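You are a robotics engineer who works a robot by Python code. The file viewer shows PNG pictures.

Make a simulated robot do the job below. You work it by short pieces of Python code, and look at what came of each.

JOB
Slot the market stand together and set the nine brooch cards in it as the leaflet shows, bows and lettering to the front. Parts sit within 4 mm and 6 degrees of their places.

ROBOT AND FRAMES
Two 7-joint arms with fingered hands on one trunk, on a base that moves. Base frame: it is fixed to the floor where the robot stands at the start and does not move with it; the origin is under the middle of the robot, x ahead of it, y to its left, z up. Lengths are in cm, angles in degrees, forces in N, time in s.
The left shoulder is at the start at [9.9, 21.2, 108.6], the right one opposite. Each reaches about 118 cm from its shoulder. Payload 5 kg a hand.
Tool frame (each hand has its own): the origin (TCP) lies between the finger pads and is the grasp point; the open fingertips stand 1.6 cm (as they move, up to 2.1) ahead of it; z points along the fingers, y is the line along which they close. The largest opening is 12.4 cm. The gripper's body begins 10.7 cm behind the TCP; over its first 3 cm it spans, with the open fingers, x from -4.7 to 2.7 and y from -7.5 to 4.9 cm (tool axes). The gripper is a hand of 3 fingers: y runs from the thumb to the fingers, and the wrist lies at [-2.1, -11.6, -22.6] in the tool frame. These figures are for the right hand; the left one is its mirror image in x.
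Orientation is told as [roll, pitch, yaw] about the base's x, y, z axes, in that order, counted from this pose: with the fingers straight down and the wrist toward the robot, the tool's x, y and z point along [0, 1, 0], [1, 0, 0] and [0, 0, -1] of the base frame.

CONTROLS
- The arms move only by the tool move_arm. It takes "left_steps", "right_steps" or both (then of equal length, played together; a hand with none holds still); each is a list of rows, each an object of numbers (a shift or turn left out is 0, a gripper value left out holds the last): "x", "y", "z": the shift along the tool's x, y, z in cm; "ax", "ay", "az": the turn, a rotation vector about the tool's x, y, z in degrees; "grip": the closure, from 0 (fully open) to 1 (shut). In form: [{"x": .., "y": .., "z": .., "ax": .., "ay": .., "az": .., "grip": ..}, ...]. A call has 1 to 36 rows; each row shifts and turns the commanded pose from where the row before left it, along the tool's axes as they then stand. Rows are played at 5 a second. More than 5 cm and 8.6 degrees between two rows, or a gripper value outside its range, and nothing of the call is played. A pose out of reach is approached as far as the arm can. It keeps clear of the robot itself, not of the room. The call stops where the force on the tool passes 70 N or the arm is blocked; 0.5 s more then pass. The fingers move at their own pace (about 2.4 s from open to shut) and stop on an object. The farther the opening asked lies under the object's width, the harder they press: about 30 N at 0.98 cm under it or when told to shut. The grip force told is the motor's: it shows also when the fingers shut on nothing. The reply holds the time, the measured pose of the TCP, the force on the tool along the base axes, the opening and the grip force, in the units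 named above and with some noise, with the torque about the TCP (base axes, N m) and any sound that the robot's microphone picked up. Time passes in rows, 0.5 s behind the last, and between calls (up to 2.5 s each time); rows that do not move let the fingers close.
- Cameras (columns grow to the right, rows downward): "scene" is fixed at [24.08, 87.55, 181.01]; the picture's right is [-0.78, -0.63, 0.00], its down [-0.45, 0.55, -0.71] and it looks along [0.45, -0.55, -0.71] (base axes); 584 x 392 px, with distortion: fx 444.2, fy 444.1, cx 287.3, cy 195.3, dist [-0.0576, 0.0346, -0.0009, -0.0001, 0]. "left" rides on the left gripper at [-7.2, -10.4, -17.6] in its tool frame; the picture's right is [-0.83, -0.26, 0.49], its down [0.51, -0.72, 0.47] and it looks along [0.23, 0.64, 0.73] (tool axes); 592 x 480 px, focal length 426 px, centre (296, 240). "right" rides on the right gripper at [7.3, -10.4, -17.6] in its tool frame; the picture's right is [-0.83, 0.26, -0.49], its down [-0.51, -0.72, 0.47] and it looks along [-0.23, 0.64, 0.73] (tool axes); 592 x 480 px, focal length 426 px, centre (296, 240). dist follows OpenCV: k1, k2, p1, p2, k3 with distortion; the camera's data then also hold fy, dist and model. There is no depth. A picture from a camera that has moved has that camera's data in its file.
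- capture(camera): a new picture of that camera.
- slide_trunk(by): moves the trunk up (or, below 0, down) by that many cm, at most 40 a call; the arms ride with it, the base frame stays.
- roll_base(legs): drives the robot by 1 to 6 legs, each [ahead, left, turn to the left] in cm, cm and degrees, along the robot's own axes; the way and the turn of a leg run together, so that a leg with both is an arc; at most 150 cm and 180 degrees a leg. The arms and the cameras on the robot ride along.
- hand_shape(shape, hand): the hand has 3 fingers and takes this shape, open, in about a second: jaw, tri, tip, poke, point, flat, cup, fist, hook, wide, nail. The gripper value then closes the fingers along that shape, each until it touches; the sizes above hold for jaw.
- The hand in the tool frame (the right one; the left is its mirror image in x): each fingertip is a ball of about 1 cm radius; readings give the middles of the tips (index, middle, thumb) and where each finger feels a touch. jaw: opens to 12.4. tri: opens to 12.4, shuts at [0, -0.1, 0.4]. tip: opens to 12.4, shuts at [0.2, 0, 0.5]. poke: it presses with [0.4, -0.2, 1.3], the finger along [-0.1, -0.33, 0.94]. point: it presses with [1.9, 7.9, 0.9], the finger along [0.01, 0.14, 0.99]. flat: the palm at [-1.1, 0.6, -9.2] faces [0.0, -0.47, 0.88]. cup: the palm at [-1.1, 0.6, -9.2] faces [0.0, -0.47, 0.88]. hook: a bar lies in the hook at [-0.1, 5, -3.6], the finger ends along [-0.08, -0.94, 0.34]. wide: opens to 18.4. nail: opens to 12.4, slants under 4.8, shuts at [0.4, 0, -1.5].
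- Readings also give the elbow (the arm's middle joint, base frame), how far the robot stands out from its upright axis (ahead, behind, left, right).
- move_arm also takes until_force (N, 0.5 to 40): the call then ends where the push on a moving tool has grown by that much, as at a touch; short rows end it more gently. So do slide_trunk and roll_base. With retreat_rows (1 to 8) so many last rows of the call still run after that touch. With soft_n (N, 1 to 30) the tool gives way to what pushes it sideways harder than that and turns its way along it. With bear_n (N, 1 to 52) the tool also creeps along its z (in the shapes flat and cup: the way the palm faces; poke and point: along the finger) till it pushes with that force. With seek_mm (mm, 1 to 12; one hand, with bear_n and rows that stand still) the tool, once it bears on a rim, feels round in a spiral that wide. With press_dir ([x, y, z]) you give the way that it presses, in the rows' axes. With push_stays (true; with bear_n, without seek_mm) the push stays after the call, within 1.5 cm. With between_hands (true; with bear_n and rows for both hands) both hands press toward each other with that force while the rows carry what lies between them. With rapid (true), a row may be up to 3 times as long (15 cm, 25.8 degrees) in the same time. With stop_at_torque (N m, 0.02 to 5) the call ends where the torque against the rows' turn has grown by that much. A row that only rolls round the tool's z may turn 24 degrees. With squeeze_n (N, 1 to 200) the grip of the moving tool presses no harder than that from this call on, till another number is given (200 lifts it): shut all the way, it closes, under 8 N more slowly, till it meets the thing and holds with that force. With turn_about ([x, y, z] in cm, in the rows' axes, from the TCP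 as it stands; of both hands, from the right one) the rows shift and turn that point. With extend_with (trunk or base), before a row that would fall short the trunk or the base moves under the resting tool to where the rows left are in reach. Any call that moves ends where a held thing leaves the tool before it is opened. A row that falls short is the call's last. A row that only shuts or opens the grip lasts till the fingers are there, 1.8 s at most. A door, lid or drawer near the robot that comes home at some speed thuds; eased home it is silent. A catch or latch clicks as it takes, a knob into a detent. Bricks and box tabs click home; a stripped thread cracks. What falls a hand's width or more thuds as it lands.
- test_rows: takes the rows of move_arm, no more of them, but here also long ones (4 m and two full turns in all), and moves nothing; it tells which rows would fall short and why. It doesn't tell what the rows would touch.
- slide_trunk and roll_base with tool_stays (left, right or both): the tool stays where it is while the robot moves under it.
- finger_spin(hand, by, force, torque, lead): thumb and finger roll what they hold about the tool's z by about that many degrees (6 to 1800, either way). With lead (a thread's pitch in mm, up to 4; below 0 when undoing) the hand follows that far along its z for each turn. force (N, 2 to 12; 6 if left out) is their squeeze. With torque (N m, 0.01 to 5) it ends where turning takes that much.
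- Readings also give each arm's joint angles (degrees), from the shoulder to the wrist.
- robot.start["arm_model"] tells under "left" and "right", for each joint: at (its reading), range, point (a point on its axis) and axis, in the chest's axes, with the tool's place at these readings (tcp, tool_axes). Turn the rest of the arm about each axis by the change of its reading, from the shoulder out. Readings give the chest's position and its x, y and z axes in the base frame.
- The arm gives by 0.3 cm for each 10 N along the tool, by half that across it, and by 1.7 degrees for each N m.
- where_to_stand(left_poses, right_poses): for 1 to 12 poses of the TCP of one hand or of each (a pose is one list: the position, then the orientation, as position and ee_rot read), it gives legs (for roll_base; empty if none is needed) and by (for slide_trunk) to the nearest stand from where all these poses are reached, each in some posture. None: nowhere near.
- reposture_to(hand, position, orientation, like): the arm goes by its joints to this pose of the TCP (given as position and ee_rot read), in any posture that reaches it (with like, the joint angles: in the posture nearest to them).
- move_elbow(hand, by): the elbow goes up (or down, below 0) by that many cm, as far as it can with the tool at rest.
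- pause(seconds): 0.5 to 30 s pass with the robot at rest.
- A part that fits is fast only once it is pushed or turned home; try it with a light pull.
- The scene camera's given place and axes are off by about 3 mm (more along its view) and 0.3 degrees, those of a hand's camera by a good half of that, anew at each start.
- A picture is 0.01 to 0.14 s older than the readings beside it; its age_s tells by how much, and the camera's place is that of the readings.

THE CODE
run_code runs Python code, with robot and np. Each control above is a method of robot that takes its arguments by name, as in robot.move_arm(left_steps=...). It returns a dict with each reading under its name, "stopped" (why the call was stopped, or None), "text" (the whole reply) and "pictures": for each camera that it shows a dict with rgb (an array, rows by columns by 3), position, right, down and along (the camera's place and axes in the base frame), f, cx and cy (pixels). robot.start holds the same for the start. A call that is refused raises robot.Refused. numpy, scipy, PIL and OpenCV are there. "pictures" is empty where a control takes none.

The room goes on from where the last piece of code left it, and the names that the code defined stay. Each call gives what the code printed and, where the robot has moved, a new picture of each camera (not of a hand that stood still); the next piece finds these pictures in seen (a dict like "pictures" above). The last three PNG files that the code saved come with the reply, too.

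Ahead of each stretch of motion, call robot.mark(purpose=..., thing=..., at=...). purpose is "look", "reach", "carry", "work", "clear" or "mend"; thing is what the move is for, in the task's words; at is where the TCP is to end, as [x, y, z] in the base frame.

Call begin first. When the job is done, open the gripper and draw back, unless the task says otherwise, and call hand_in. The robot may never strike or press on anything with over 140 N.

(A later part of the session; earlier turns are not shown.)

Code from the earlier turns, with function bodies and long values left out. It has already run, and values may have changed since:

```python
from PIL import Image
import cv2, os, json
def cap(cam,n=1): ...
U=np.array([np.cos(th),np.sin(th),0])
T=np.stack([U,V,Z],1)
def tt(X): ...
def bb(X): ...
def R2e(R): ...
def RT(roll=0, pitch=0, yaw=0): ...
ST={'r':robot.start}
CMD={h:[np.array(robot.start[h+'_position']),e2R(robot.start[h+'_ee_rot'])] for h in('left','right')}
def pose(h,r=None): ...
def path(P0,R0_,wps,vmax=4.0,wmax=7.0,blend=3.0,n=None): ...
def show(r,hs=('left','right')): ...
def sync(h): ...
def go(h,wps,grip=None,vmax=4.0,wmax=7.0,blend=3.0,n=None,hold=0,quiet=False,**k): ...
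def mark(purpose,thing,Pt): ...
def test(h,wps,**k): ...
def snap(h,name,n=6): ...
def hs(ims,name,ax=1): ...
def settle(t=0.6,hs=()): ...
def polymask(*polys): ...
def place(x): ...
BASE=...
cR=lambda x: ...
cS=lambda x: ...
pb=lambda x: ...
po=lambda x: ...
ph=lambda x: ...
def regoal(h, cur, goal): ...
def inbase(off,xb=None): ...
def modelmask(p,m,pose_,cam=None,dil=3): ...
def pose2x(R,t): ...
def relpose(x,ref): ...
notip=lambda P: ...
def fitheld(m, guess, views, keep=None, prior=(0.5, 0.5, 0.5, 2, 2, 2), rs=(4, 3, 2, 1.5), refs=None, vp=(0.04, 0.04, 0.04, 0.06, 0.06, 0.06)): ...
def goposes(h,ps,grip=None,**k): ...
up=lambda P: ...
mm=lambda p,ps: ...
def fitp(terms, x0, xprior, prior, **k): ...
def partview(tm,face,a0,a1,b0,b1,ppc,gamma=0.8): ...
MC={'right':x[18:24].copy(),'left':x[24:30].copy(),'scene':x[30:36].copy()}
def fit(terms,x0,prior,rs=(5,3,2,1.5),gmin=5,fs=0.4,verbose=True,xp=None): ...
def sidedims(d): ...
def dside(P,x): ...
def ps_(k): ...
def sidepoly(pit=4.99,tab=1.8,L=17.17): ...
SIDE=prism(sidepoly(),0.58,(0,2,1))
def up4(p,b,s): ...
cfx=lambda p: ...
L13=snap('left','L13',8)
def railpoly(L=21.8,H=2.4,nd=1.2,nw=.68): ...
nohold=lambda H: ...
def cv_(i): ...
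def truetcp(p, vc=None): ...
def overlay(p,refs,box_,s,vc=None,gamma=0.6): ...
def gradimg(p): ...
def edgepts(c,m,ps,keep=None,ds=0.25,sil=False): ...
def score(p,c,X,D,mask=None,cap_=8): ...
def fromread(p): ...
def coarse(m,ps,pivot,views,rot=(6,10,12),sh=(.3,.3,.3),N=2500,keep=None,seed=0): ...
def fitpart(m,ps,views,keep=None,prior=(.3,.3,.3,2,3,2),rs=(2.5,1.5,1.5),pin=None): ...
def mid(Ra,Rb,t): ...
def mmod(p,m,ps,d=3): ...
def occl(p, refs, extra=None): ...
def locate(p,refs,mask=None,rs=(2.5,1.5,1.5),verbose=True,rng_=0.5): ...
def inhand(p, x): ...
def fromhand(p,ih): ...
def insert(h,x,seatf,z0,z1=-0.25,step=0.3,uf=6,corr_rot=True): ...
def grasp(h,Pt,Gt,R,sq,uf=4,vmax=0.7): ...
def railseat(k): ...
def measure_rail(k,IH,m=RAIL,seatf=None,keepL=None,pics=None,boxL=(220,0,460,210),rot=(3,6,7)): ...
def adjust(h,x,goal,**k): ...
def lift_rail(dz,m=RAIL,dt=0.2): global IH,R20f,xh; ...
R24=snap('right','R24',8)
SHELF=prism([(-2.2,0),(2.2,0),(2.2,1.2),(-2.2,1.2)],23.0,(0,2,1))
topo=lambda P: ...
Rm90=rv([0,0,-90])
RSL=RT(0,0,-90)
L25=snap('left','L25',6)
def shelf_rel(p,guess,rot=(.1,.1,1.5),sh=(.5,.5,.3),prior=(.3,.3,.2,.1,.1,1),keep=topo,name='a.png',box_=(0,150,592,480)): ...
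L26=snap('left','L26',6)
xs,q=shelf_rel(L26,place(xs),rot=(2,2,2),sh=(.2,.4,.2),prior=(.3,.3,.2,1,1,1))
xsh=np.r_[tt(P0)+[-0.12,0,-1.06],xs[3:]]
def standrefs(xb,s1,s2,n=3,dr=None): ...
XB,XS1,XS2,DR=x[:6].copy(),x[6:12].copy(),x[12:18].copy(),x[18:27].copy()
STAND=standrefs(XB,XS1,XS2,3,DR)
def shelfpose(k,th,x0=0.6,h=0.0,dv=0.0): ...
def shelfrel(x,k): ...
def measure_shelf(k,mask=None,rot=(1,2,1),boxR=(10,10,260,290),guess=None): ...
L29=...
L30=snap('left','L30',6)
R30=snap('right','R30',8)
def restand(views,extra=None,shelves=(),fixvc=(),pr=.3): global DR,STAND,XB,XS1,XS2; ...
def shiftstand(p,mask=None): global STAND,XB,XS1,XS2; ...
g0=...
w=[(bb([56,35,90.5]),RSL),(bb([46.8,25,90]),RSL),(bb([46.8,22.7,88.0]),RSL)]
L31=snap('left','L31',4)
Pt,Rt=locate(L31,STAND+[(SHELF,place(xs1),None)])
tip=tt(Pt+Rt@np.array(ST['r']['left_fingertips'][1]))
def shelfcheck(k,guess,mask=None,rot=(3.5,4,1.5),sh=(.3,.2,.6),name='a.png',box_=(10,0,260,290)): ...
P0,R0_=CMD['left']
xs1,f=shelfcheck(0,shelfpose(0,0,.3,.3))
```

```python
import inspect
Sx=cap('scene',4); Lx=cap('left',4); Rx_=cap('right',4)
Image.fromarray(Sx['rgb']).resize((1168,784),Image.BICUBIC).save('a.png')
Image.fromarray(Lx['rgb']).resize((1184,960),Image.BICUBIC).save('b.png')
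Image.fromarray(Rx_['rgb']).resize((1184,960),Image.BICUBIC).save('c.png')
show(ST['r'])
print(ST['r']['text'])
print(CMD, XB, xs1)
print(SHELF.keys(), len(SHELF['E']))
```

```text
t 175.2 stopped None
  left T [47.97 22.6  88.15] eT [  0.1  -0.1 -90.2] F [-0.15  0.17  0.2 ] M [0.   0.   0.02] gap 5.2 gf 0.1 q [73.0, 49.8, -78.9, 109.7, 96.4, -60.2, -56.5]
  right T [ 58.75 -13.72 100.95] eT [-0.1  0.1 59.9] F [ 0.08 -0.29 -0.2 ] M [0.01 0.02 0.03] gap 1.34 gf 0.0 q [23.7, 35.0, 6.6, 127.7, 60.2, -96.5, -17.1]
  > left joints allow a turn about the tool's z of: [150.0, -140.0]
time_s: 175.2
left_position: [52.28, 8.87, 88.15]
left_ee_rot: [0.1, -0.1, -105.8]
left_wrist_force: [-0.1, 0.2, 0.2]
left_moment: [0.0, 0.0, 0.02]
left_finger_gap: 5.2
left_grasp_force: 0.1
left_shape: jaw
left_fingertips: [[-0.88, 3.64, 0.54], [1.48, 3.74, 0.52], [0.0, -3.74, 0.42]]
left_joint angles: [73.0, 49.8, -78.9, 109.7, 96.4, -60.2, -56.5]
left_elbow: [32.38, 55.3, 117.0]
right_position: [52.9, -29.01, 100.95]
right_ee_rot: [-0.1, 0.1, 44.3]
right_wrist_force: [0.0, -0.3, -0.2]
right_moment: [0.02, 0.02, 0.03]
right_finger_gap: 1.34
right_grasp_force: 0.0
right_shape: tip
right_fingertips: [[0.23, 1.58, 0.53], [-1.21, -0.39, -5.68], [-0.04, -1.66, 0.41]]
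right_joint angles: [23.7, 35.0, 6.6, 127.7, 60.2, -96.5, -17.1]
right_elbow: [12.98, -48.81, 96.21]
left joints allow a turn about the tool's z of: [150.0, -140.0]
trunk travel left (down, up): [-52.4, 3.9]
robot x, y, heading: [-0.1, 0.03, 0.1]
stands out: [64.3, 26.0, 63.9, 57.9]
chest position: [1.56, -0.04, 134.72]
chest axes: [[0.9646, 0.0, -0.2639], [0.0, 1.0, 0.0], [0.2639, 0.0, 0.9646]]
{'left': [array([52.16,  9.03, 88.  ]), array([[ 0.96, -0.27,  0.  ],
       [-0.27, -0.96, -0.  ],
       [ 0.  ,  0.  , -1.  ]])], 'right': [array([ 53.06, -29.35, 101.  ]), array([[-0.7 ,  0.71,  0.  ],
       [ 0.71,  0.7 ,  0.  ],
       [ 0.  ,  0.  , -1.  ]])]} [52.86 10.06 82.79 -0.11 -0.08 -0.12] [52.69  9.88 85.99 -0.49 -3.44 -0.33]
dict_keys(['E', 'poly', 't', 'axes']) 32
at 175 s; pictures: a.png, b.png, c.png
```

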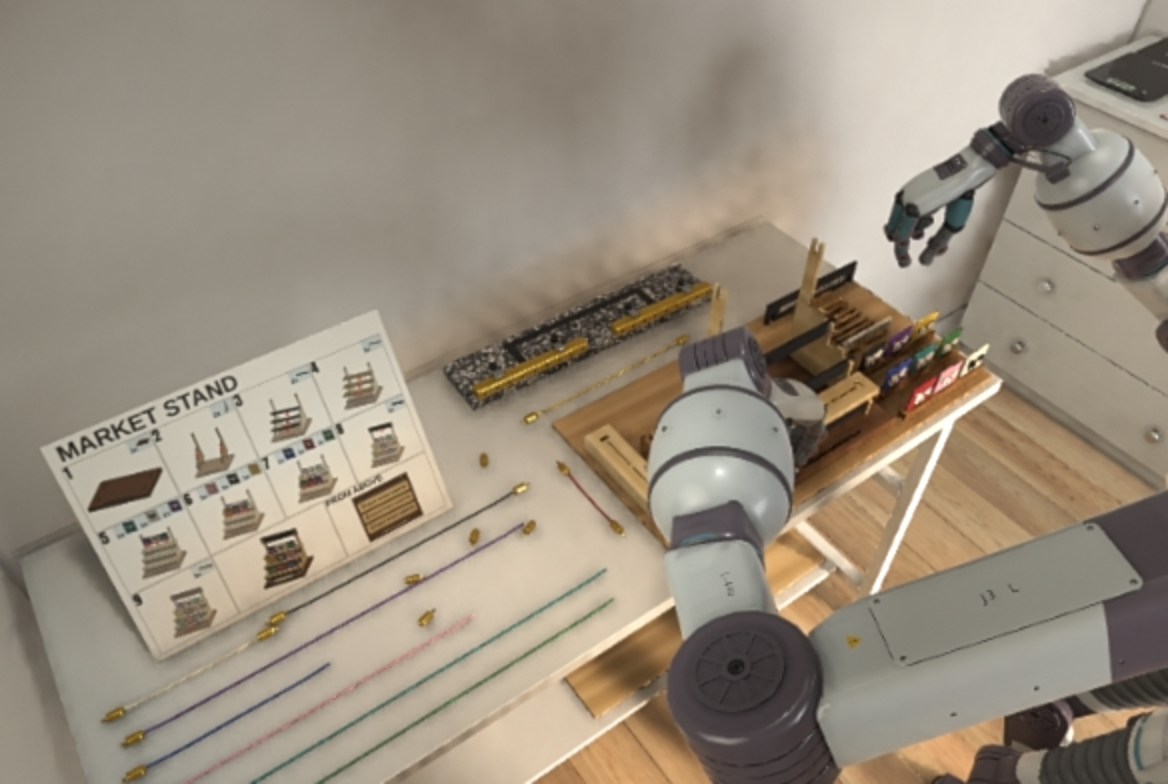

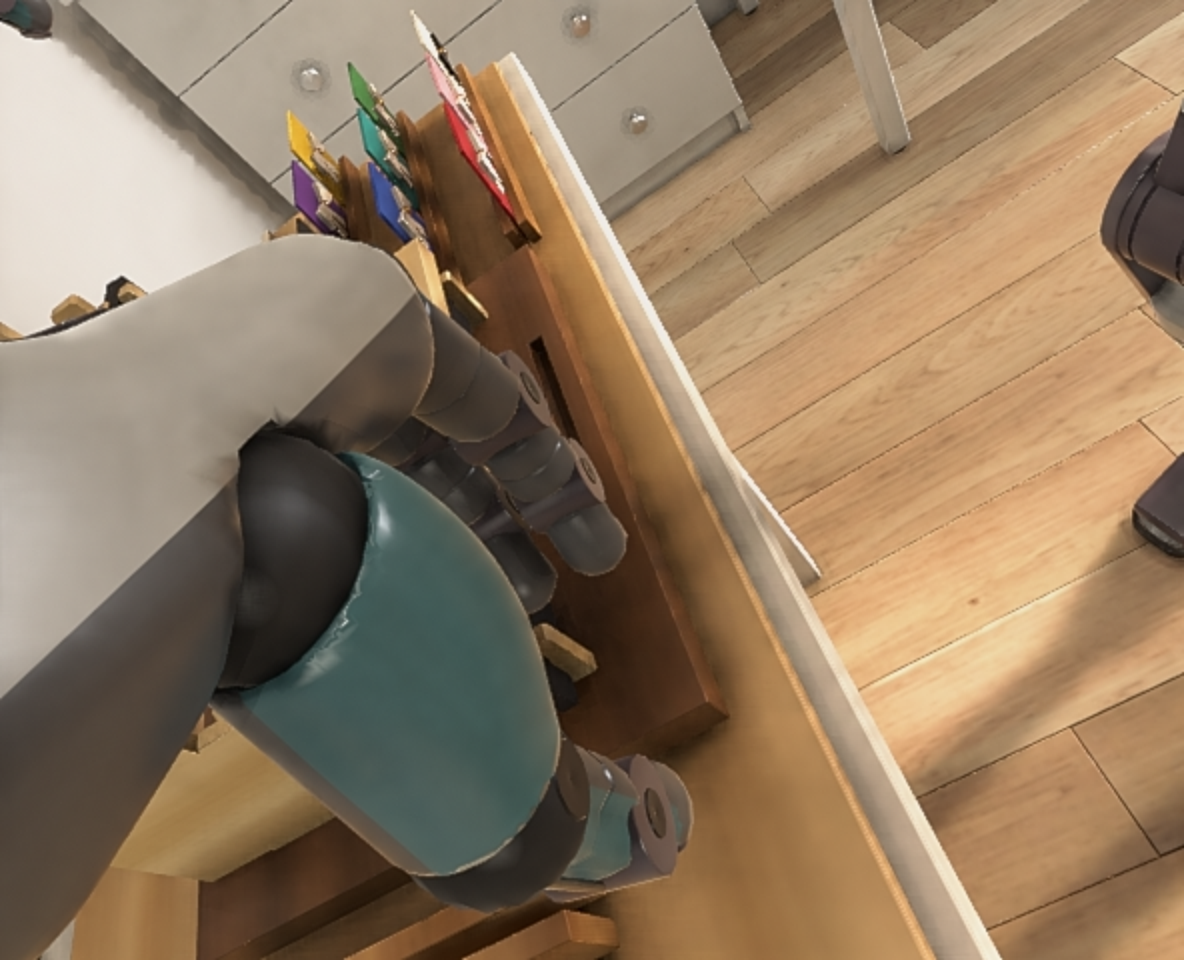

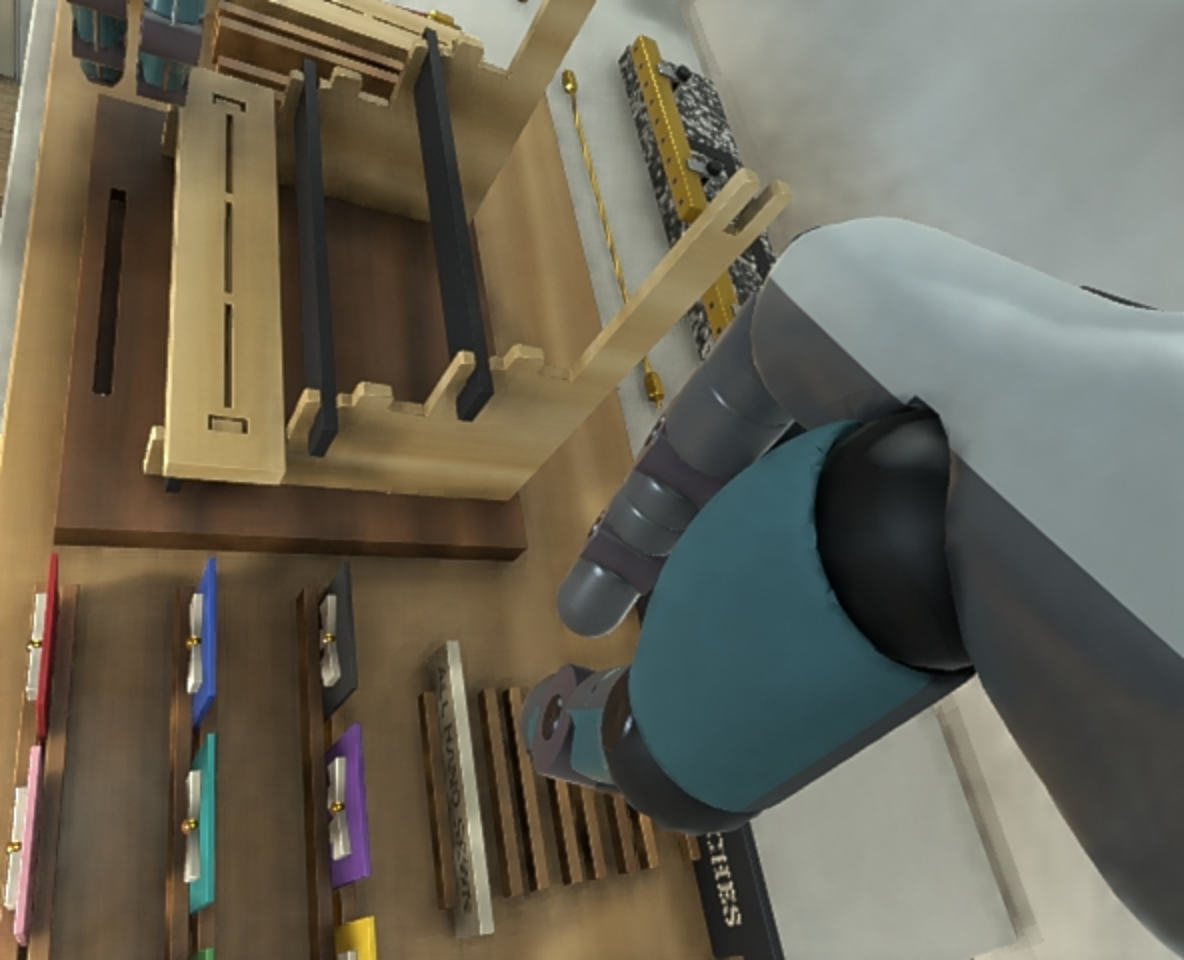

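```python
print(tt(L25['tcp'][0]),tt(L26['tcp'][0]),xs,xsh)
mark('reach','middle shelf',[59.2,36.9,86.3])
w=[(bb([47.2,24.5,88.6]),RSL),(bb([49.0,34.0,89.5]),RSL),(bb([59.2,36.9,87.6]),RSL),(bb([59.2,36.9,86.3]),RSL)]
r=go('left',w,vmax=3.0,blend=4.0)
settle(0.5,('left',))
L32=snap('left','L32',6)
xs2,q=shelf_rel(L32,(Rm90,np.array([59.2,36.5,82.2])))
```

```text
[59.15 36.65 86.84] [59.25 36.5  84.41] [ 59.19  36.24  83.07   0.24   0.15 -89.94] [ 59.13  36.5   83.35   0.24   0.15 -89.94]
t 177.7 stopped None
  left T [59.39 36.81 86.61] eT [  0.   -0.2 -89.9] F [0.  0.  0.3] M [-0.01  0.01 -0.01] gap 5.2 gf 0.0 q [75.5, 45.6, -74.5, 82.9, 107.2, -70.6, -78.8]
  > left joints allow a turn about the tool's z of: [120.0, -220.0]
   err T [ 0.19 -0.09  0.31] [-0.2 -0.   0.1]
t 178.2 stopped None
  left T [59.37 36.81 86.59] eT [  0.1  -0.2 -89.9] F [0.41 1.15 0.4 ] M [-0.01 -0.01  0.03] gap 5.2 gf 0.1 q [75.5, 45.7, -74.5, 83.0, 107.1, -70.6, -78.8]
coarse 0.85 [-0.01 -0.28 -0.17  0.01 -0.04 -0.22]
n [215] med|e| [0.12]
part [ 59.18  36.27  82.06  -0.    -0.04 -89.91] sd [0.01 0.01 0.02 0.09 0.1  0.07]
rel TCP [-0.19 -0.54 -4.53]
at 178 s; pictures: scene, left, a.png
```

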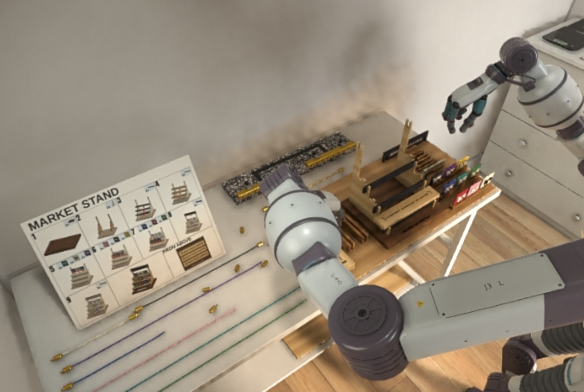

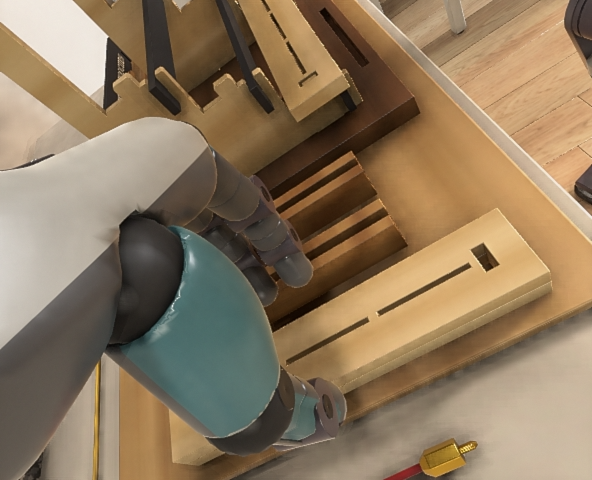

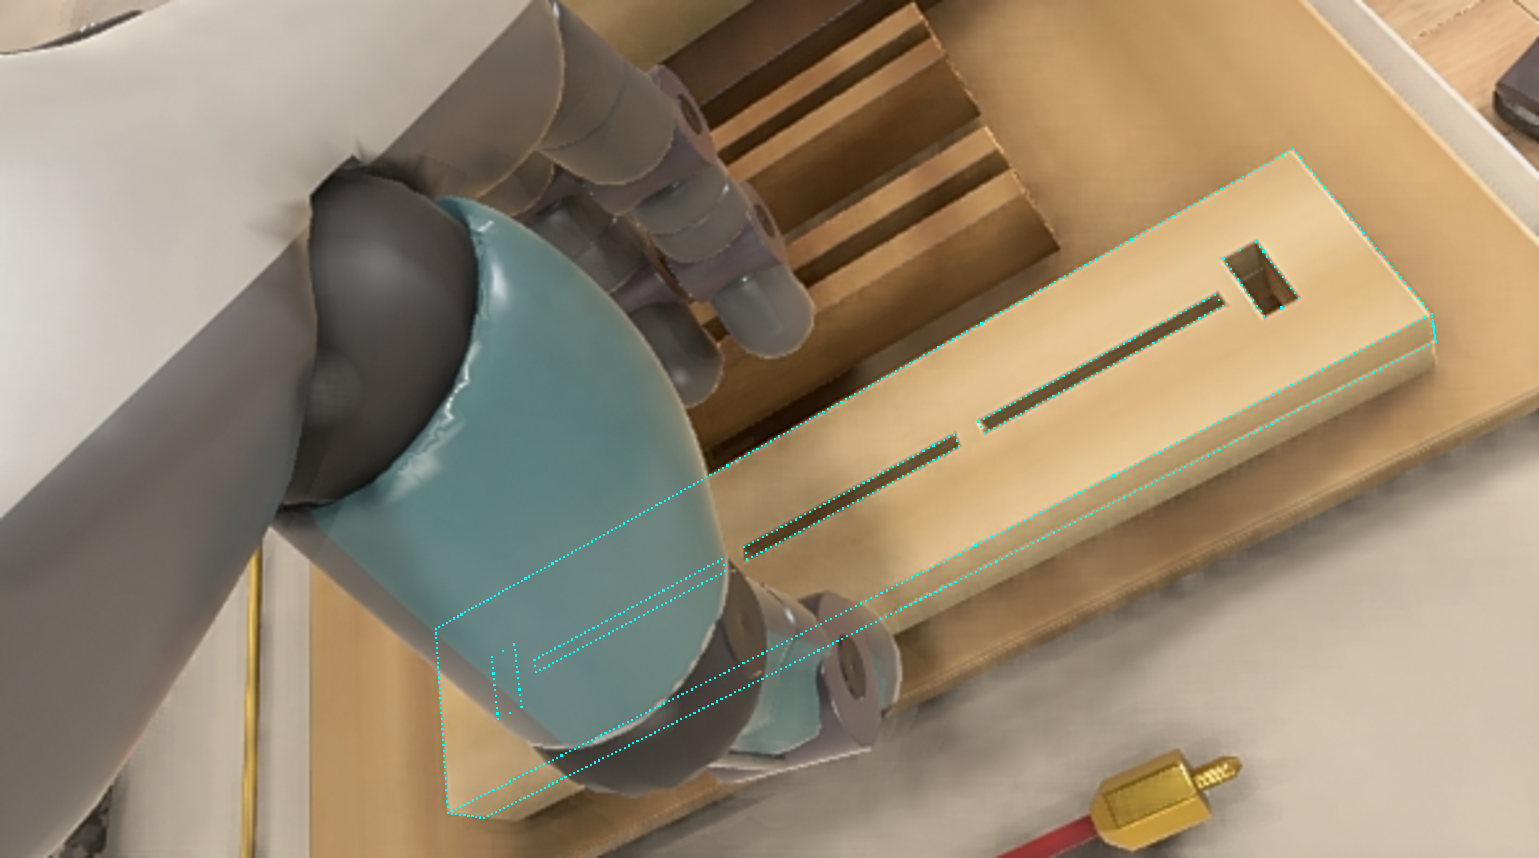

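```python
mark('reach','middle shelf',[59.25,38.15,83.35])
e=np.array([0.17,-0.09,0.29])
w=[(bb(np.array([59.27,36.95,84.2])-e),RSL),(bb(np.array([59.27,37.55,84.0])-e),RSL),(bb(np.array([59.27,38.15,83.35])-e),RSL)]
r=go('left',w,vmax=0.45,blend=0.3,until_force=4)
settle(0.5,('left',))
L33=snap('left','L33',5)
xs2b,q=shelf_rel(L33,(Rm90,np.array([59.2,37.3,82.06])),rot=(.1,.1,5),sh=(.4,.8,.2))
```

```text
t 180.4 stopped stopped in row 9 (left hand): the force on the tool changed by as much as was asked; the commanded pose now lies on the row's line, as far along as the tool got
  left T [59.43 37.14 84.25] eT [  0.3  -0.4 -89.8] F [-0.48  1.73  0.1 ] M [ 0.02 -0.    0.  ] gap 5.23 gf 0.0 q [74.6, 45.2, -75.4, 81.2, 107.5, -69.2, -81.0]
  > left_touch: [-, [1.55, 5.02, 0.52], -]
  > left joints allow a turn about the tool's z of: [110.0, -220.0]
  > stopped in row 9 (left hand): the force on the tool changed by as much as was asked; the commanded pose now lies on the row's line, as far along as the tool got
t 181.0 stopped None
  left T [59.41 37.12 84.26] eT [ -0.1  -0.2 -89.6] F [1.36 2.56 2.3 ] M [-0.11 -0.05  0.09] gap 5.26 gf 0.1 q [74.6, 45.1, -75.5, 81.1, 107.4, -69.4, -80.6]
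  > left_touch: [-, [1.63, 4.97, 0.54], -]
coarse 0.89 [ 0.06 -0.82 -0.1  -0.11 -0.01  0.6 ]
n [198] med|e| [0.1]
part [ 59.26  36.49  81.98  -0.1   -0.11 -89.47] sd [0.01 0.01 0.02 0.09 0.1  0.08]
rel TCP [-0.14 -0.64 -2.28]
at 181 s; pictures: scene, left, a.png
```

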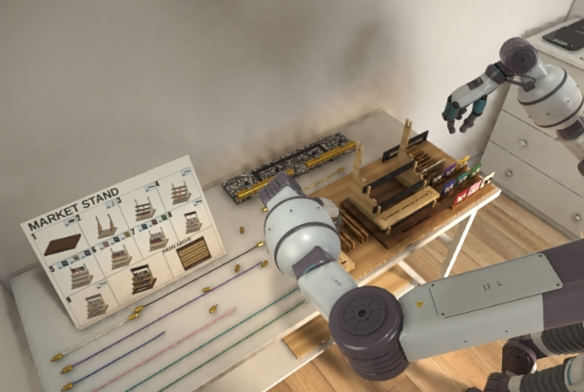

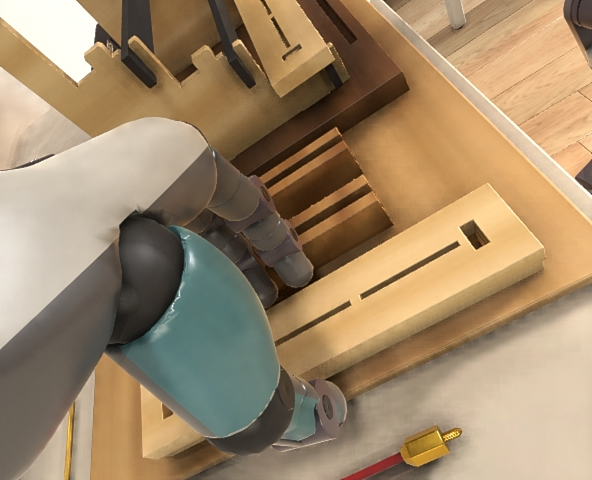

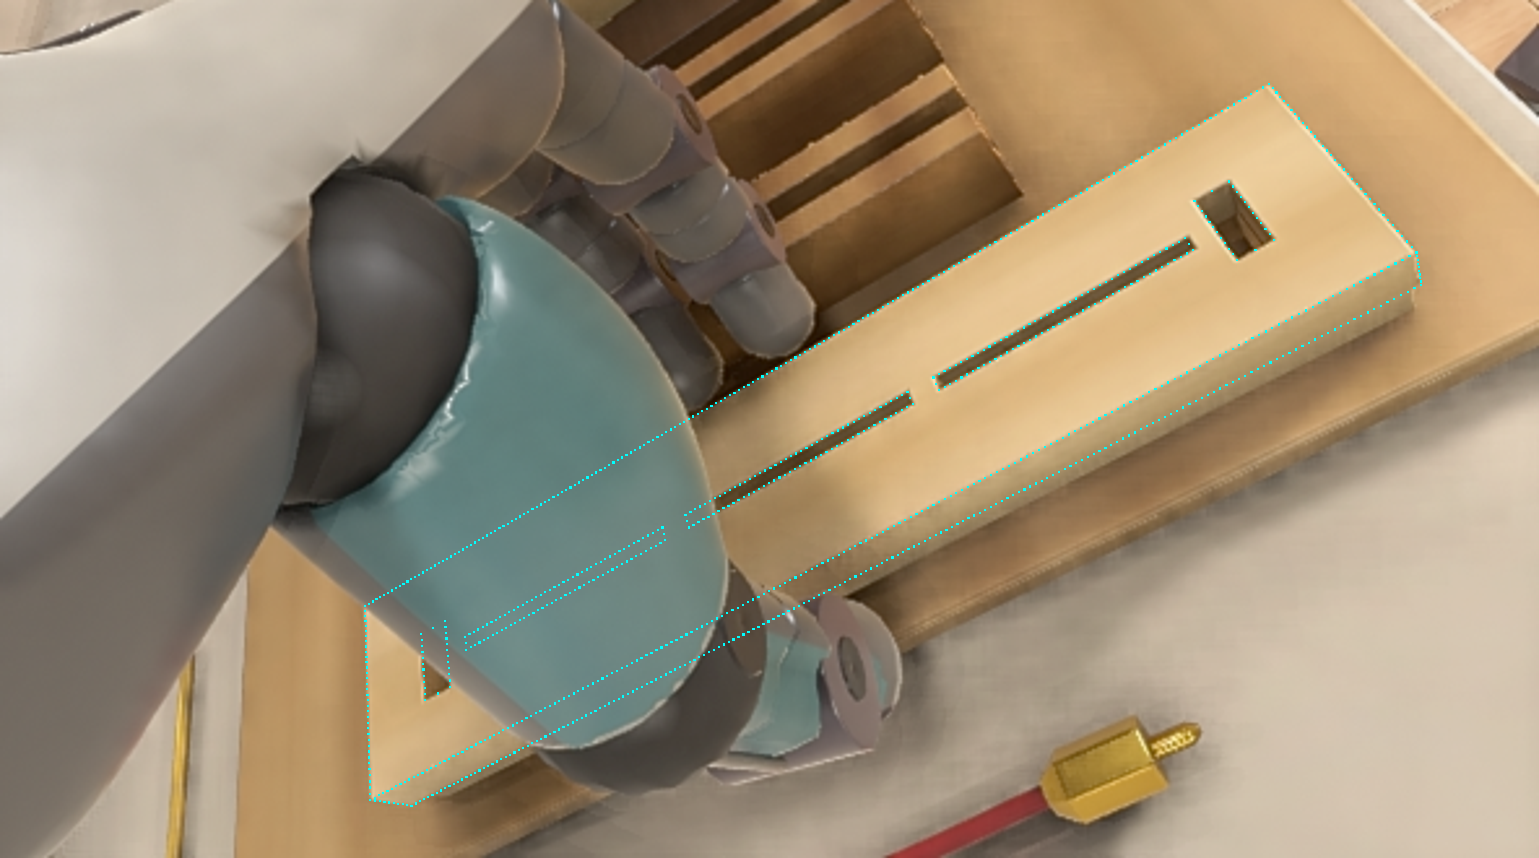

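```python
sync('left'); P0=tt(CMD['left'][0])
w=[(bb(P0+[-0.1,0.6,-0.03]),RSL),(bb(P0+[-0.12,1.25,-0.85]),RSL)]
r=go('left',w,vmax=0.35,blend=0.2,until_force=5)
settle(0.5,('left',))
L33=snap('left','L33',5)
xs2b,q=shelf_rel(L33,(Rm90,np.array([59.2,37.6,82.0])),rot=(.1,.1,5),sh=(.4,.8,.2))
```

```text
t 183.1 stopped stopped in row 7 (left hand): the force on the tool changed by as much as was asked; the commanded pose now lies on the row's line, as far along as the tool got
  left T [59.1  38.28 83.77] eT [  0.3  -0.1 -90.1] F [ 0.57 -0.57 -0.2 ] M [-0.02  0.01  0.  ] gap 5.26 gf 0.1 q [74.1, 45.5, -75.0, 80.4, 107.5, -69.8, -82.4]
  > left_touch: [-, [1.3, 2.98, 0.97], -]
  > left joints allow a turn about the tool's z of: [110.0, -220.0]
  > stopped in row 7 (left hand): the force on the tool changed by as much as was asked; the commanded pose now lies on the row's line, as far along as the tool got
t 183.6 stopped None
  left T [59.1  38.32 83.8 ] eT [ -0.1   0.2 -90.6] F [-0.52  0.37  0.2 ] M [-0.   -0.02 -0.01] gap 5.34 gf 0.1 q [74.3, 45.3, -75.1, 80.1, 107.3, -70.4, -82.5]
  > left_touch: [[-1.43, 3.9, 1.54], -, -]
coarse 0.87 [ 0.   -0.06 -0.05 -0.08 -0.09 -0.92]
n [194] med|e| [0.12]
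part [ 59.2   37.55  81.97  -0.02  -0.12 -91.04] sd [0.01 0.01 0.02 0.09 0.1  0.07]
rel TCP [ 0.1  -0.76 -1.83]
at 184 s; pictures: scene, left, a.png
```

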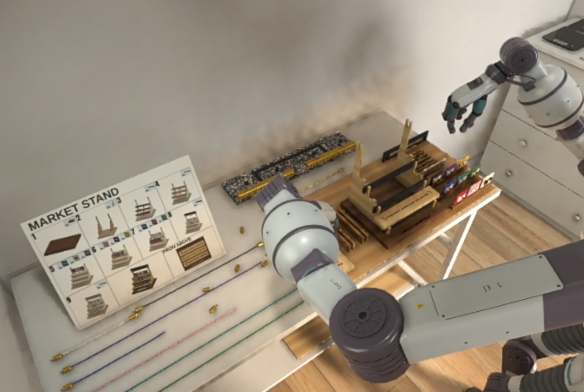

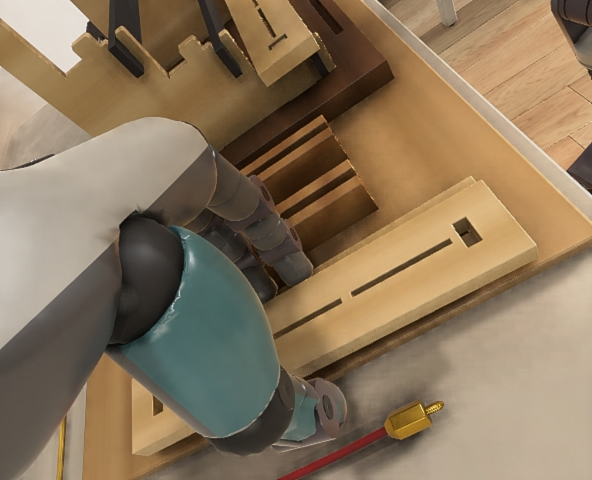

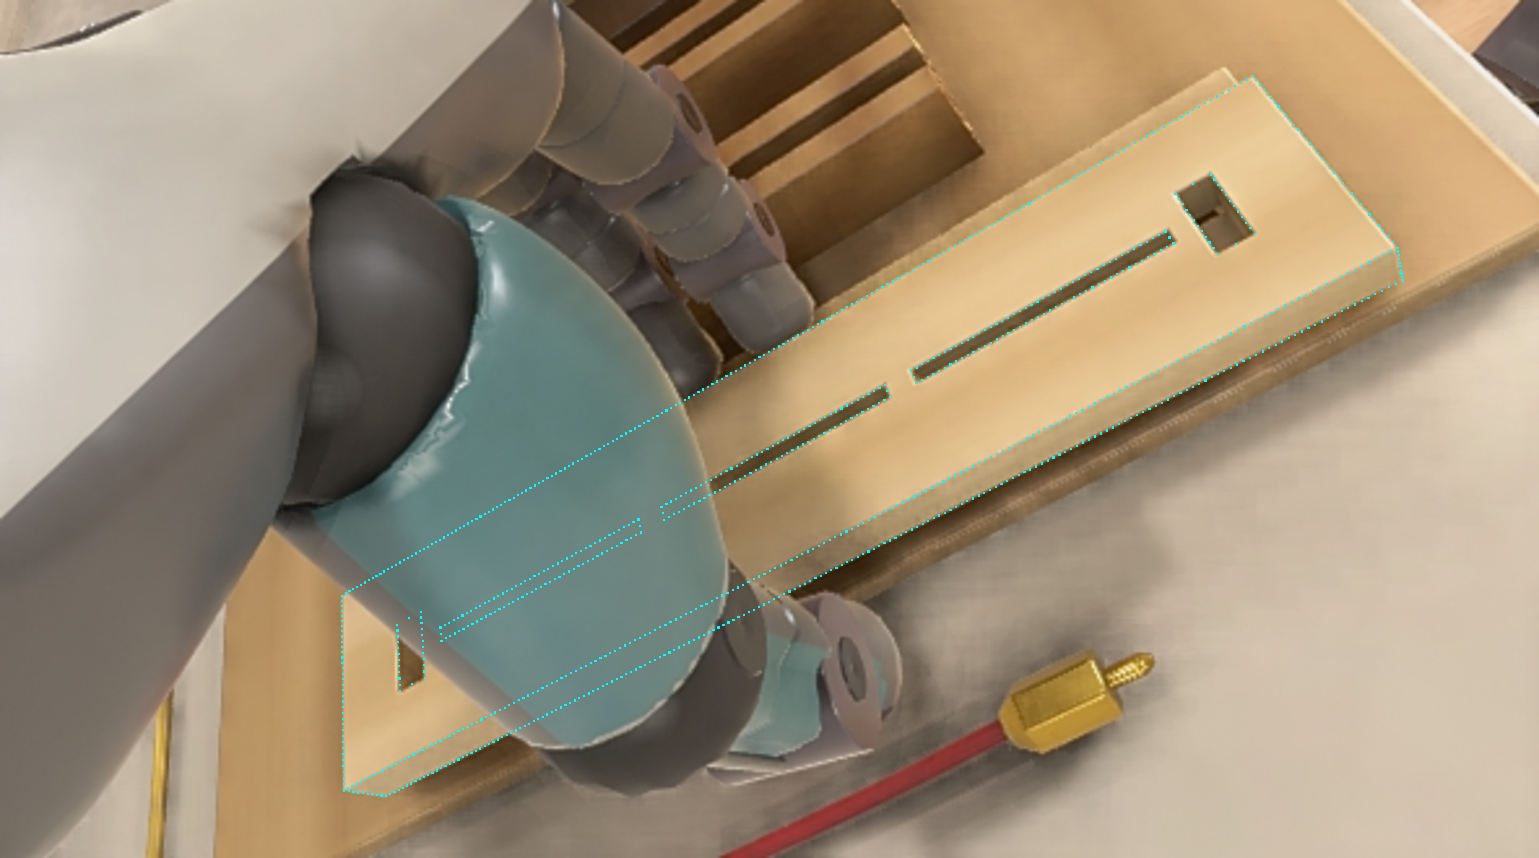

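```python
sync('left')
RS2=RT(0,-4.5,-90.7)
r=go('left',[(bb([59.2,38.25,83.55]),RS2)],vmax=0.5,wmax=2.0,until_force=5)
r=robot.move_arm(left_steps=[{'grip':1.0}],squeeze_n=14); r=settle(0.5,('left',)); print(r['left_fingertips'])
L34=snap('left','L34',5)
xs2c,q=shelf_rel(L34,(Rm90,np.array([59.2,38.0,82.0])),rot=(3,.1,3),sh=(.4,.5,.2),prior=(.3,.3,.2,2,.3,1))
```

```text
t 185.1 stopped None
  left T [59.1  38.19 83.44] eT [  0.3  -4.6 -90.3] F [ 0.35  0.62 -0.9 ] M [-0.01 -0.    0.02] gap 5.31 gf 0.1 q [72.3, 45.1, -72.9, 77.8, 111.6, -70.9, -86.6]
  > left joints allow a turn about the tool's z of: [110.0, -230.0]
   err T [-0.1  -0.06 -0.11] [-0.1  -0.3   0.42]
t 187.1 stopped None
  left T [58.94 38.08 83.31] eT [  0.   -4.6 -90.3] F [-0.58 -0.16  1.  ] M [-0.05  0.03 -0.04] gap 3.9 gf 14.3 q [72.4, 45.0, -72.9, 77.7, 111.6, -71.1, -86.4]
  > left_touch: [[-0.9, 2.37, 0.69], [1.61, 2.18, 0.56], [0.02, -2.14, 0.38]]
[[-0.8, 2.99, 0.56], [1.68, 3.04, 0.44], [-0.06, -3.0, 0.28]]
coarse 0.92 [-0.24 -0.2  -0.18 -0.97  0.01  0.05]
n [211] med|e| [0.09]
part [ 58.96  37.77  81.79  -0.78  -0.75 -89.98] sd [0.01 0.02 0.02 0.15 0.22 0.1 ]
rel TCP [ 0.02 -0.31 -1.52]
at 187 s; pictures: scene, left, a.png
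```

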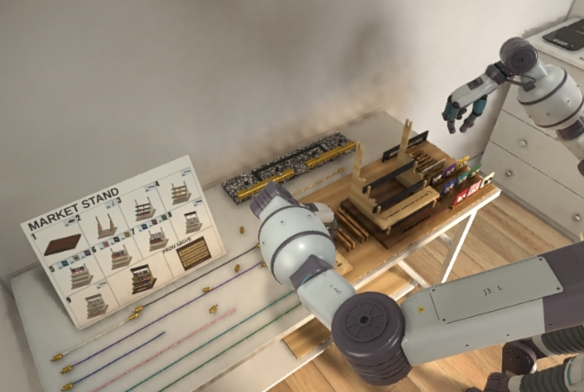

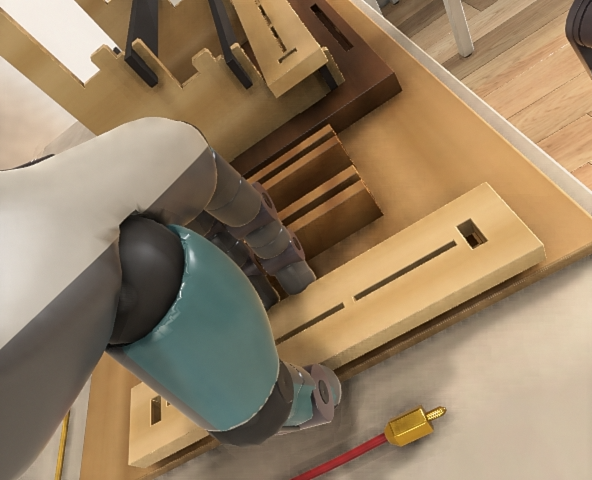

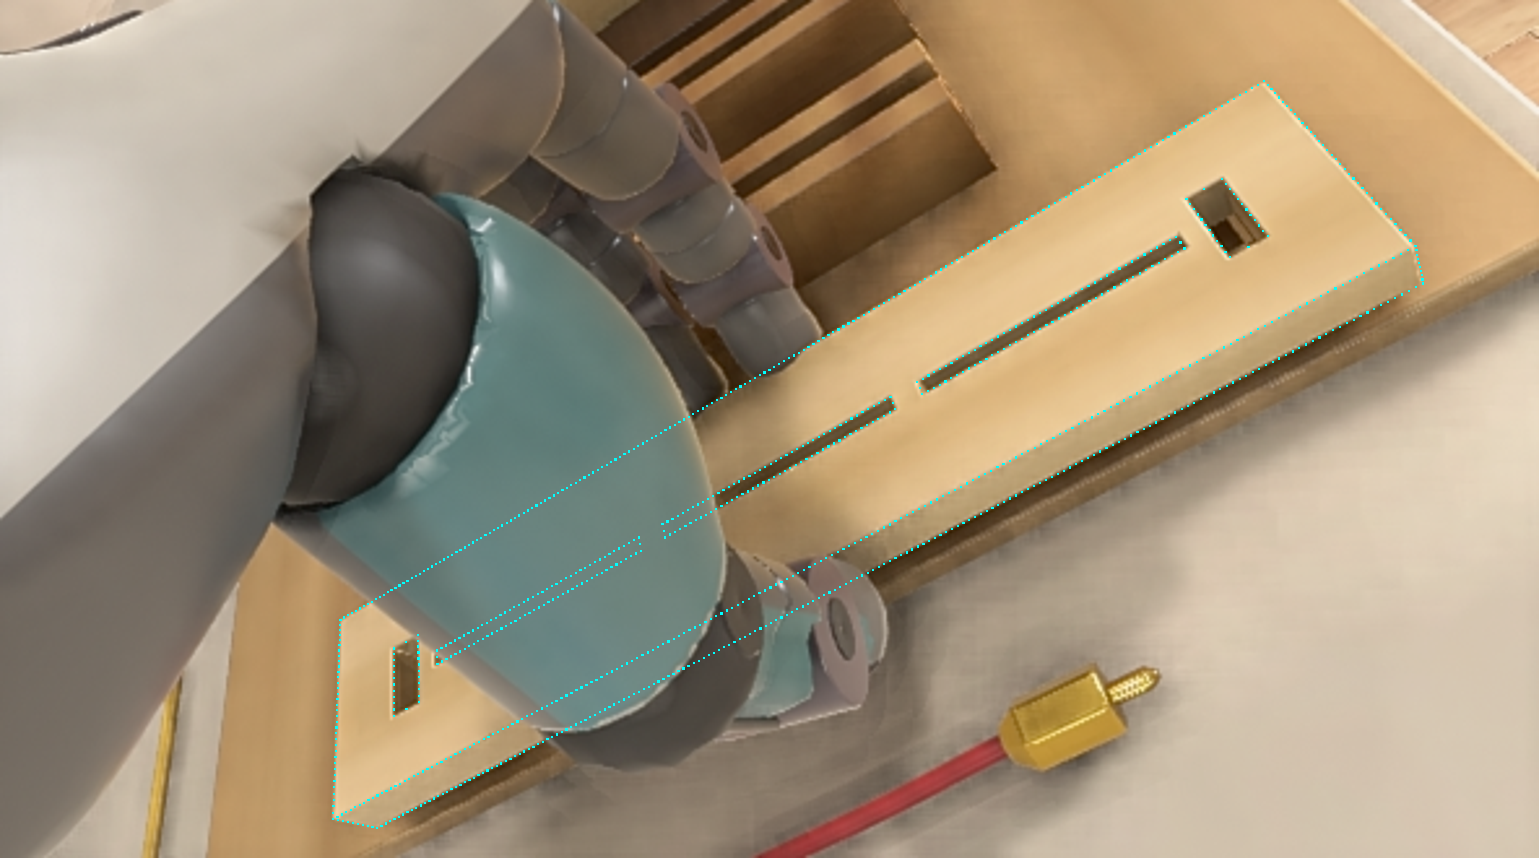

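```python
from matplotlib.path import Path as MPath
```

```text
Traceback (most recent call last):
  File "code94", line 2, in <module>
    from matplotlib.path import Path as MPath
ModuleNotFoundError: No module named 'matplotlib'
at 187 s; pictures: none, as the robot has not moved
```

```python
def sdist(m,ps,X):
    R,t=ps; Q=(X-t)@R; ia,ib,it=m['axes']; q=Q[:,[ia,ib]]; poly=m['poly']
    d=np.array([-cv2.pointPolygonTest(poly.astype(np.float32).reshape(-1,1,2),(float(a),float(b)),True) for a,b in q]); e=np.abs(Q[:,it])-m['t']/2
    return np.where((d>0)|(e>0),np.hypot(np.maximum(d,0),np.maximum(e,0)),np.maximum(d,e))
print(SHELF['poly'],SHELF['t'],SHELF['axes'],SIDE['poly'].round(2).tolist(),SIDE['axes'])
print([ (type(a),b[1].round(2)) for a,b,c in STAND])
xsh2=xs2c.copy(); xsh2[:3]+=[-0.06,0.26,0.28]
sync('left')
Ph,Rh=regoal('left',place(xsh2),shelfpose(1,36,0.7,2.2)); print(tt(Ph),R2e(T.T@Rh))
Pz,Rz_=regoal('left',place(xsh2),shelfpose(1,36,0.7,0)); print(tt(Pz))
```

```text
[[-2.2  0. ]
 [ 2.2  0. ]
 [ 2.2  1.2]
 [-2.2  1.2]] 23.0 (0, 2, 1) [[0.0, 0.0], [0.0, 2.99], [0.66, 2.99], [0.66, 1.77], [1.34, 1.77], [1.34, 2.99], [1.9, 2.99], [1.9, 3.99], [3.28, 3.99], [3.28, 2.99], [4.99, 2.99], [4.99, 6.97], [5.64, 6.97], [5.64, 5.75], [6.34, 5.75], [6.34, 6.97], [6.89, 6.97], [6.89, 7.97], [8.27, 7.97], [8.27, 6.97], [9.98, 6.97], [9.98, 10.95], [10.64, 10.95], [10.64, 9.73], [11.32, 9.73], [11.32, 10.95], [11.88, 10.95], [11.88, 11.95], [13.26, 11.95], [13.26, 10.95], [15.0, 10.95], [15.0, 22.47], [15.74, 22.47], [15.74, 20.3], [16.43, 20.3], [16.43, 22.47], [17.17, 22.47], [17.17, 0.0], [14.28, 0.0], [14.28, -1.8], [10.68, -1.8], [10.68, 0.0], [4.19, 0.0], [4.19, -1.8], [1.79, -1.8], [1.79, 0.0]] (0, 2, 1)
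[(<class 'dict'>, array([52.86, 10.06, 82.79])), (<class 'dict'>, array([50.01,  0.5 , 82.83])), (<class 'dict'>, array([50.05, 19.53, 82.82])), (<class 'dict'>, array([51.11,  9.98, 85.74])), (<class 'dict'>, array([56.03, 10.07, 89.71])), (<class 'dict'>, array([61.01,  9.96, 93.71]))]
[56.73 10.09 94.26] [  0.12 -39.7   -0.45]
[56.73 10.09 92.06]
at 187 s; pictures: none, as the robot has not moved
```

```python
def clearance(h,wps,pts_tool,obs,**k):
    ps=path(*CMD[h],wps,**k); out=[]
    for P,R in ps:
        X=(pts_tool@R.T+P)@T
        out.append(min(sdist(m,q,X).min() for m,q in obs))
    return np.round(out,1)
def totool(h,X):
    P,R=pose(h); return (X@T.T-P)@R
g=np.array([[a,b,c] for a in(-2.2,0,2.2) for b in np.linspace(-11.5,11.5,47) for c in(0,1.2)])
Rs,ts=place(xsh2); pt=totool('left',g@Rs.T+ts)
OBS=[(m,ps) for m,ps,k in STAND[1:]]+[(SHELF,shelfpose(0,0,0.39))]
w=[(bb([58.8,38.1,86.5]),RS2),(bb([56,37,93]),RT(0,-6,-80)),(bb([51,32,96]),RT(0,-18,-28)),(bb([52,21,96.5]),RT(0,-32,-4)),(bb([55.3,10.6,96]),Rh),(Ph,Rh)]
print(clearance('left',w,pt,OBS,vmax=3.5,blend=4))
test('left',w,vmax=3.5,blend=4)
```

```text
[14.4 14.3 13.2 12.4 11.4 10.4  9.6  8.9  8.5  8.3  8.3  7.9  7.2  6.7  6.3  5.9  5.2  4.3  3.1  2.2  1.1]
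21 every row is in reach
at 187 s; pictures: scene
```

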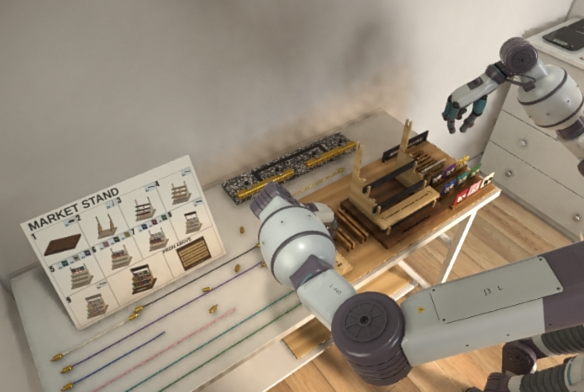

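```python
L34f=fromread(L34); L34f['vc']=np.zeros(6); IH=inhand(L34f,xs2c)
mark('carry','middle shelf',tt(Pz))
r=go('left',w,vmax=3.0,wmax=6.0,blend=4)
settle(0.6,('left',)); print(ST['r']['left_fingertips'])
L35=snap('left','L35',5); R35=snap('right','R35',5)
hs([up4(L35,(0,0,592,480),1.6),up4(R35,(0,0,400,480),1.6)],'a.png')
```

```text
t 192.4 stopped None
  left T [56.86 10.2  94.32] eT [  0.3 -39.9  -0.8] F [ 0.13  0.66 -1.  ] M [-0.02 -0.01 -0.03] gap 3.93 gf 14.0 q [33.8, 30.3, -59.1, 127.1, -30.9, -60.9, 61.3]
  > left_touch: [[-0.76, 2.15, 0.42], [1.49, 2.17, 0.45], [0.21, -2.19, 0.35]]
  > left joints allow a turn about the tool's z of: [130.0, -130.0]
   err T [0.13 0.1  0.06] [ 0.14 -0.2  -0.24]
t 193.0 stopped None
  left T [56.85 10.21 94.32] eT [  0.2 -39.9  -0.8] F [-0.41  0.72 -0.5 ] M [-0.04 -0.01  0.01] gap 3.93 gf 13.5 q [33.8, 30.3, -59.1, 127.1, -30.9, -60.8, 61.3]
  > left_touch: [[-0.82, 2.21, 0.5], [1.57, 2.21, 0.51], [0.09, -2.16, 0.42]]
[[-0.8, 2.99, 0.56], [1.68, 3.04, 0.44], [0.11, -2.97, 0.34]]
at 193 s; pictures: scene, left, a.png
```

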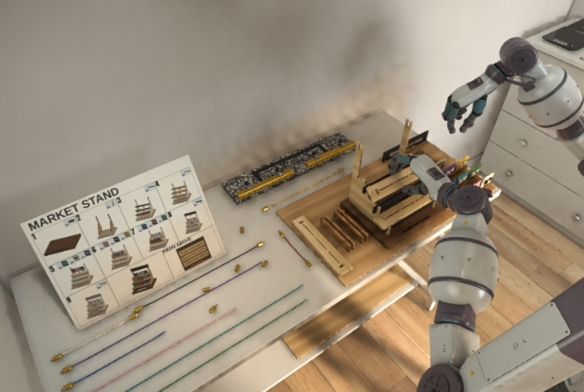

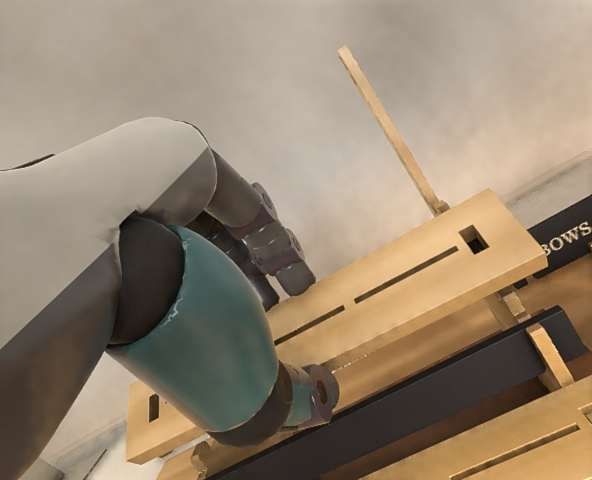

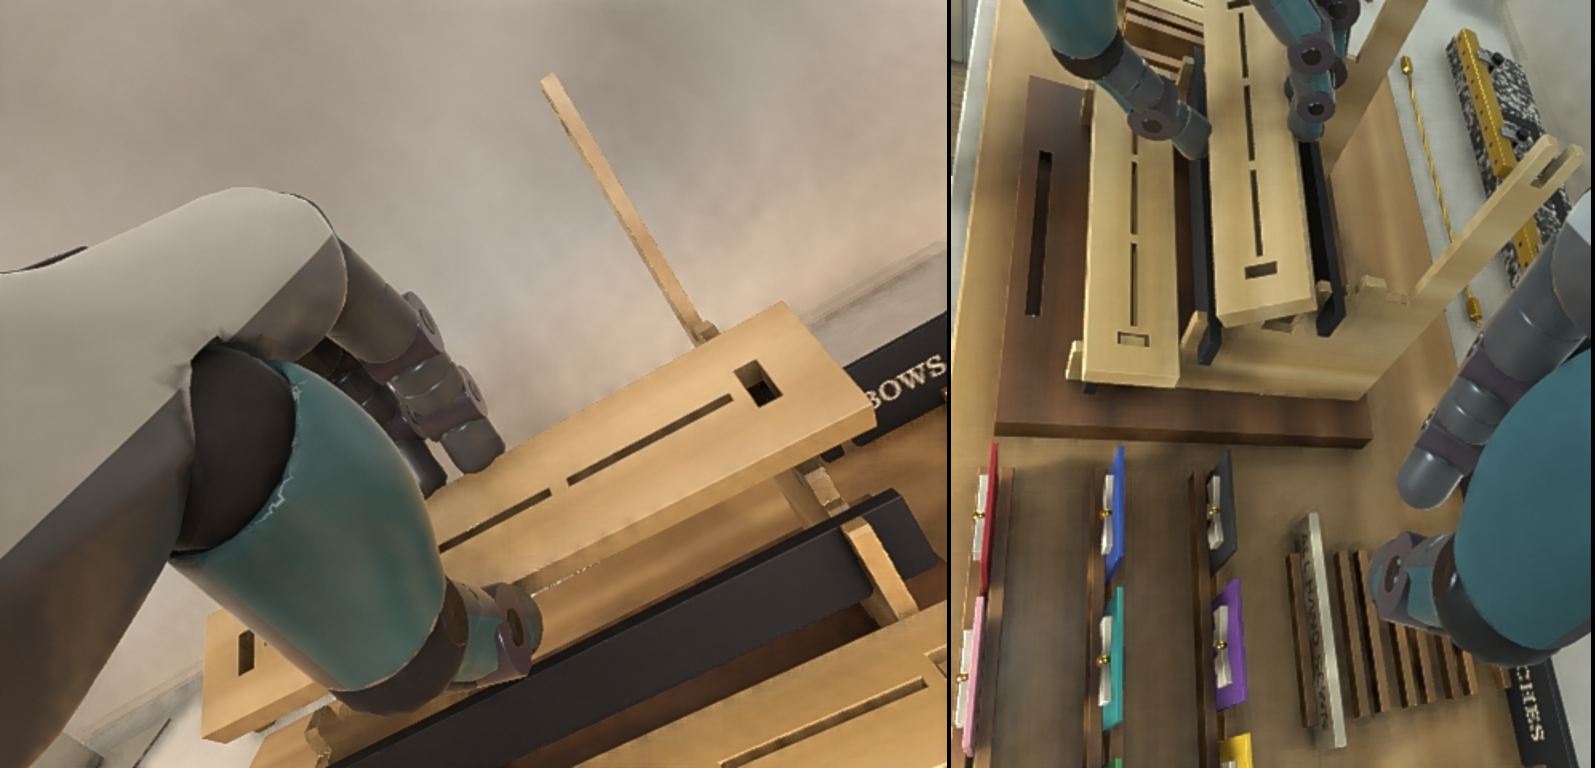

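```python
mf1=polymask([(40,0),(105,0),(125,45),(167,78),(165,105),(135,103),(100,85),(60,50)],[(183,0),(262,0),(252,55),(238,95),(208,92),(205,50)])
def meas_shelf(k,Lp,Rp,mask,guess=None,placed=(0,),rot=(1,2,1),boxR=(60,0,300,260)):
    Rp['vc']=R24['vc']; Lp['hm']=L13['hm']; Lp.pop('vc',None)
    refs=STAND+[(SHELF,shelfpose(j,0,0.39),None) for j in placed]
    locate(Lp,refs,mask=mmod(Lp,SHELF,guess or fromhand(Lp,IH),8))
    vs=[dict(p=Lp),dict(p=Rp,mask=mask)]; g0=guess or fromhand(Lp,IH)
    g0=coarse(SHELF,g0,g0[1],vs,rot=rot,sh=(.3,.3,.3),N=1000)
    xh,tms=fitpart(SHELF,g0,vs,prior=(.3,.3,.3,1,2,1),rs=(2,1.5)); shelfrel(xh,k)
    hs([overlay(Lp,[(SHELF,place(xh),None)]+refs[1:],(110,20,592,480),2.0,Lp['vc'],0.8),overlay(Rp,[(SHELF,place(xh),None)]+STAND[1:3],boxR,3.4,Rp['vc'],0.8)],'a.png')
    return xh
xh=meas_shelf(1,L35,R35,mf1)
```

```text
n [0, 179, 11, 0, 160, 0, 87] med|e| [None, 0.18, 0.39, None, 0.24, None, 0.14]
score 0.77 vc [ 0.08 -0.1  -0.24 -0.15 -0.08 -0.03] true [56.61 10.03 94.38] [  0.21 -39.76  -0.57] true-reading [-0.23 -0.19  0.06]
coarse 0.92 [ 0.04  0.11 -0.07  1.36  0.18 -0.04]
n [278, 334] med|e| [0.19, 0.2]
part [ 57.77  10.13  93.26   1.04 -36.02  -0.96] sd [0.01 0.01 0.01 0.04 0.21 0.04]
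foot R [ 0.91 -9.38  1.97] foot L [1.06 9.62 2.42] tilt 35.9
at 193 s; pictures: a.png
```

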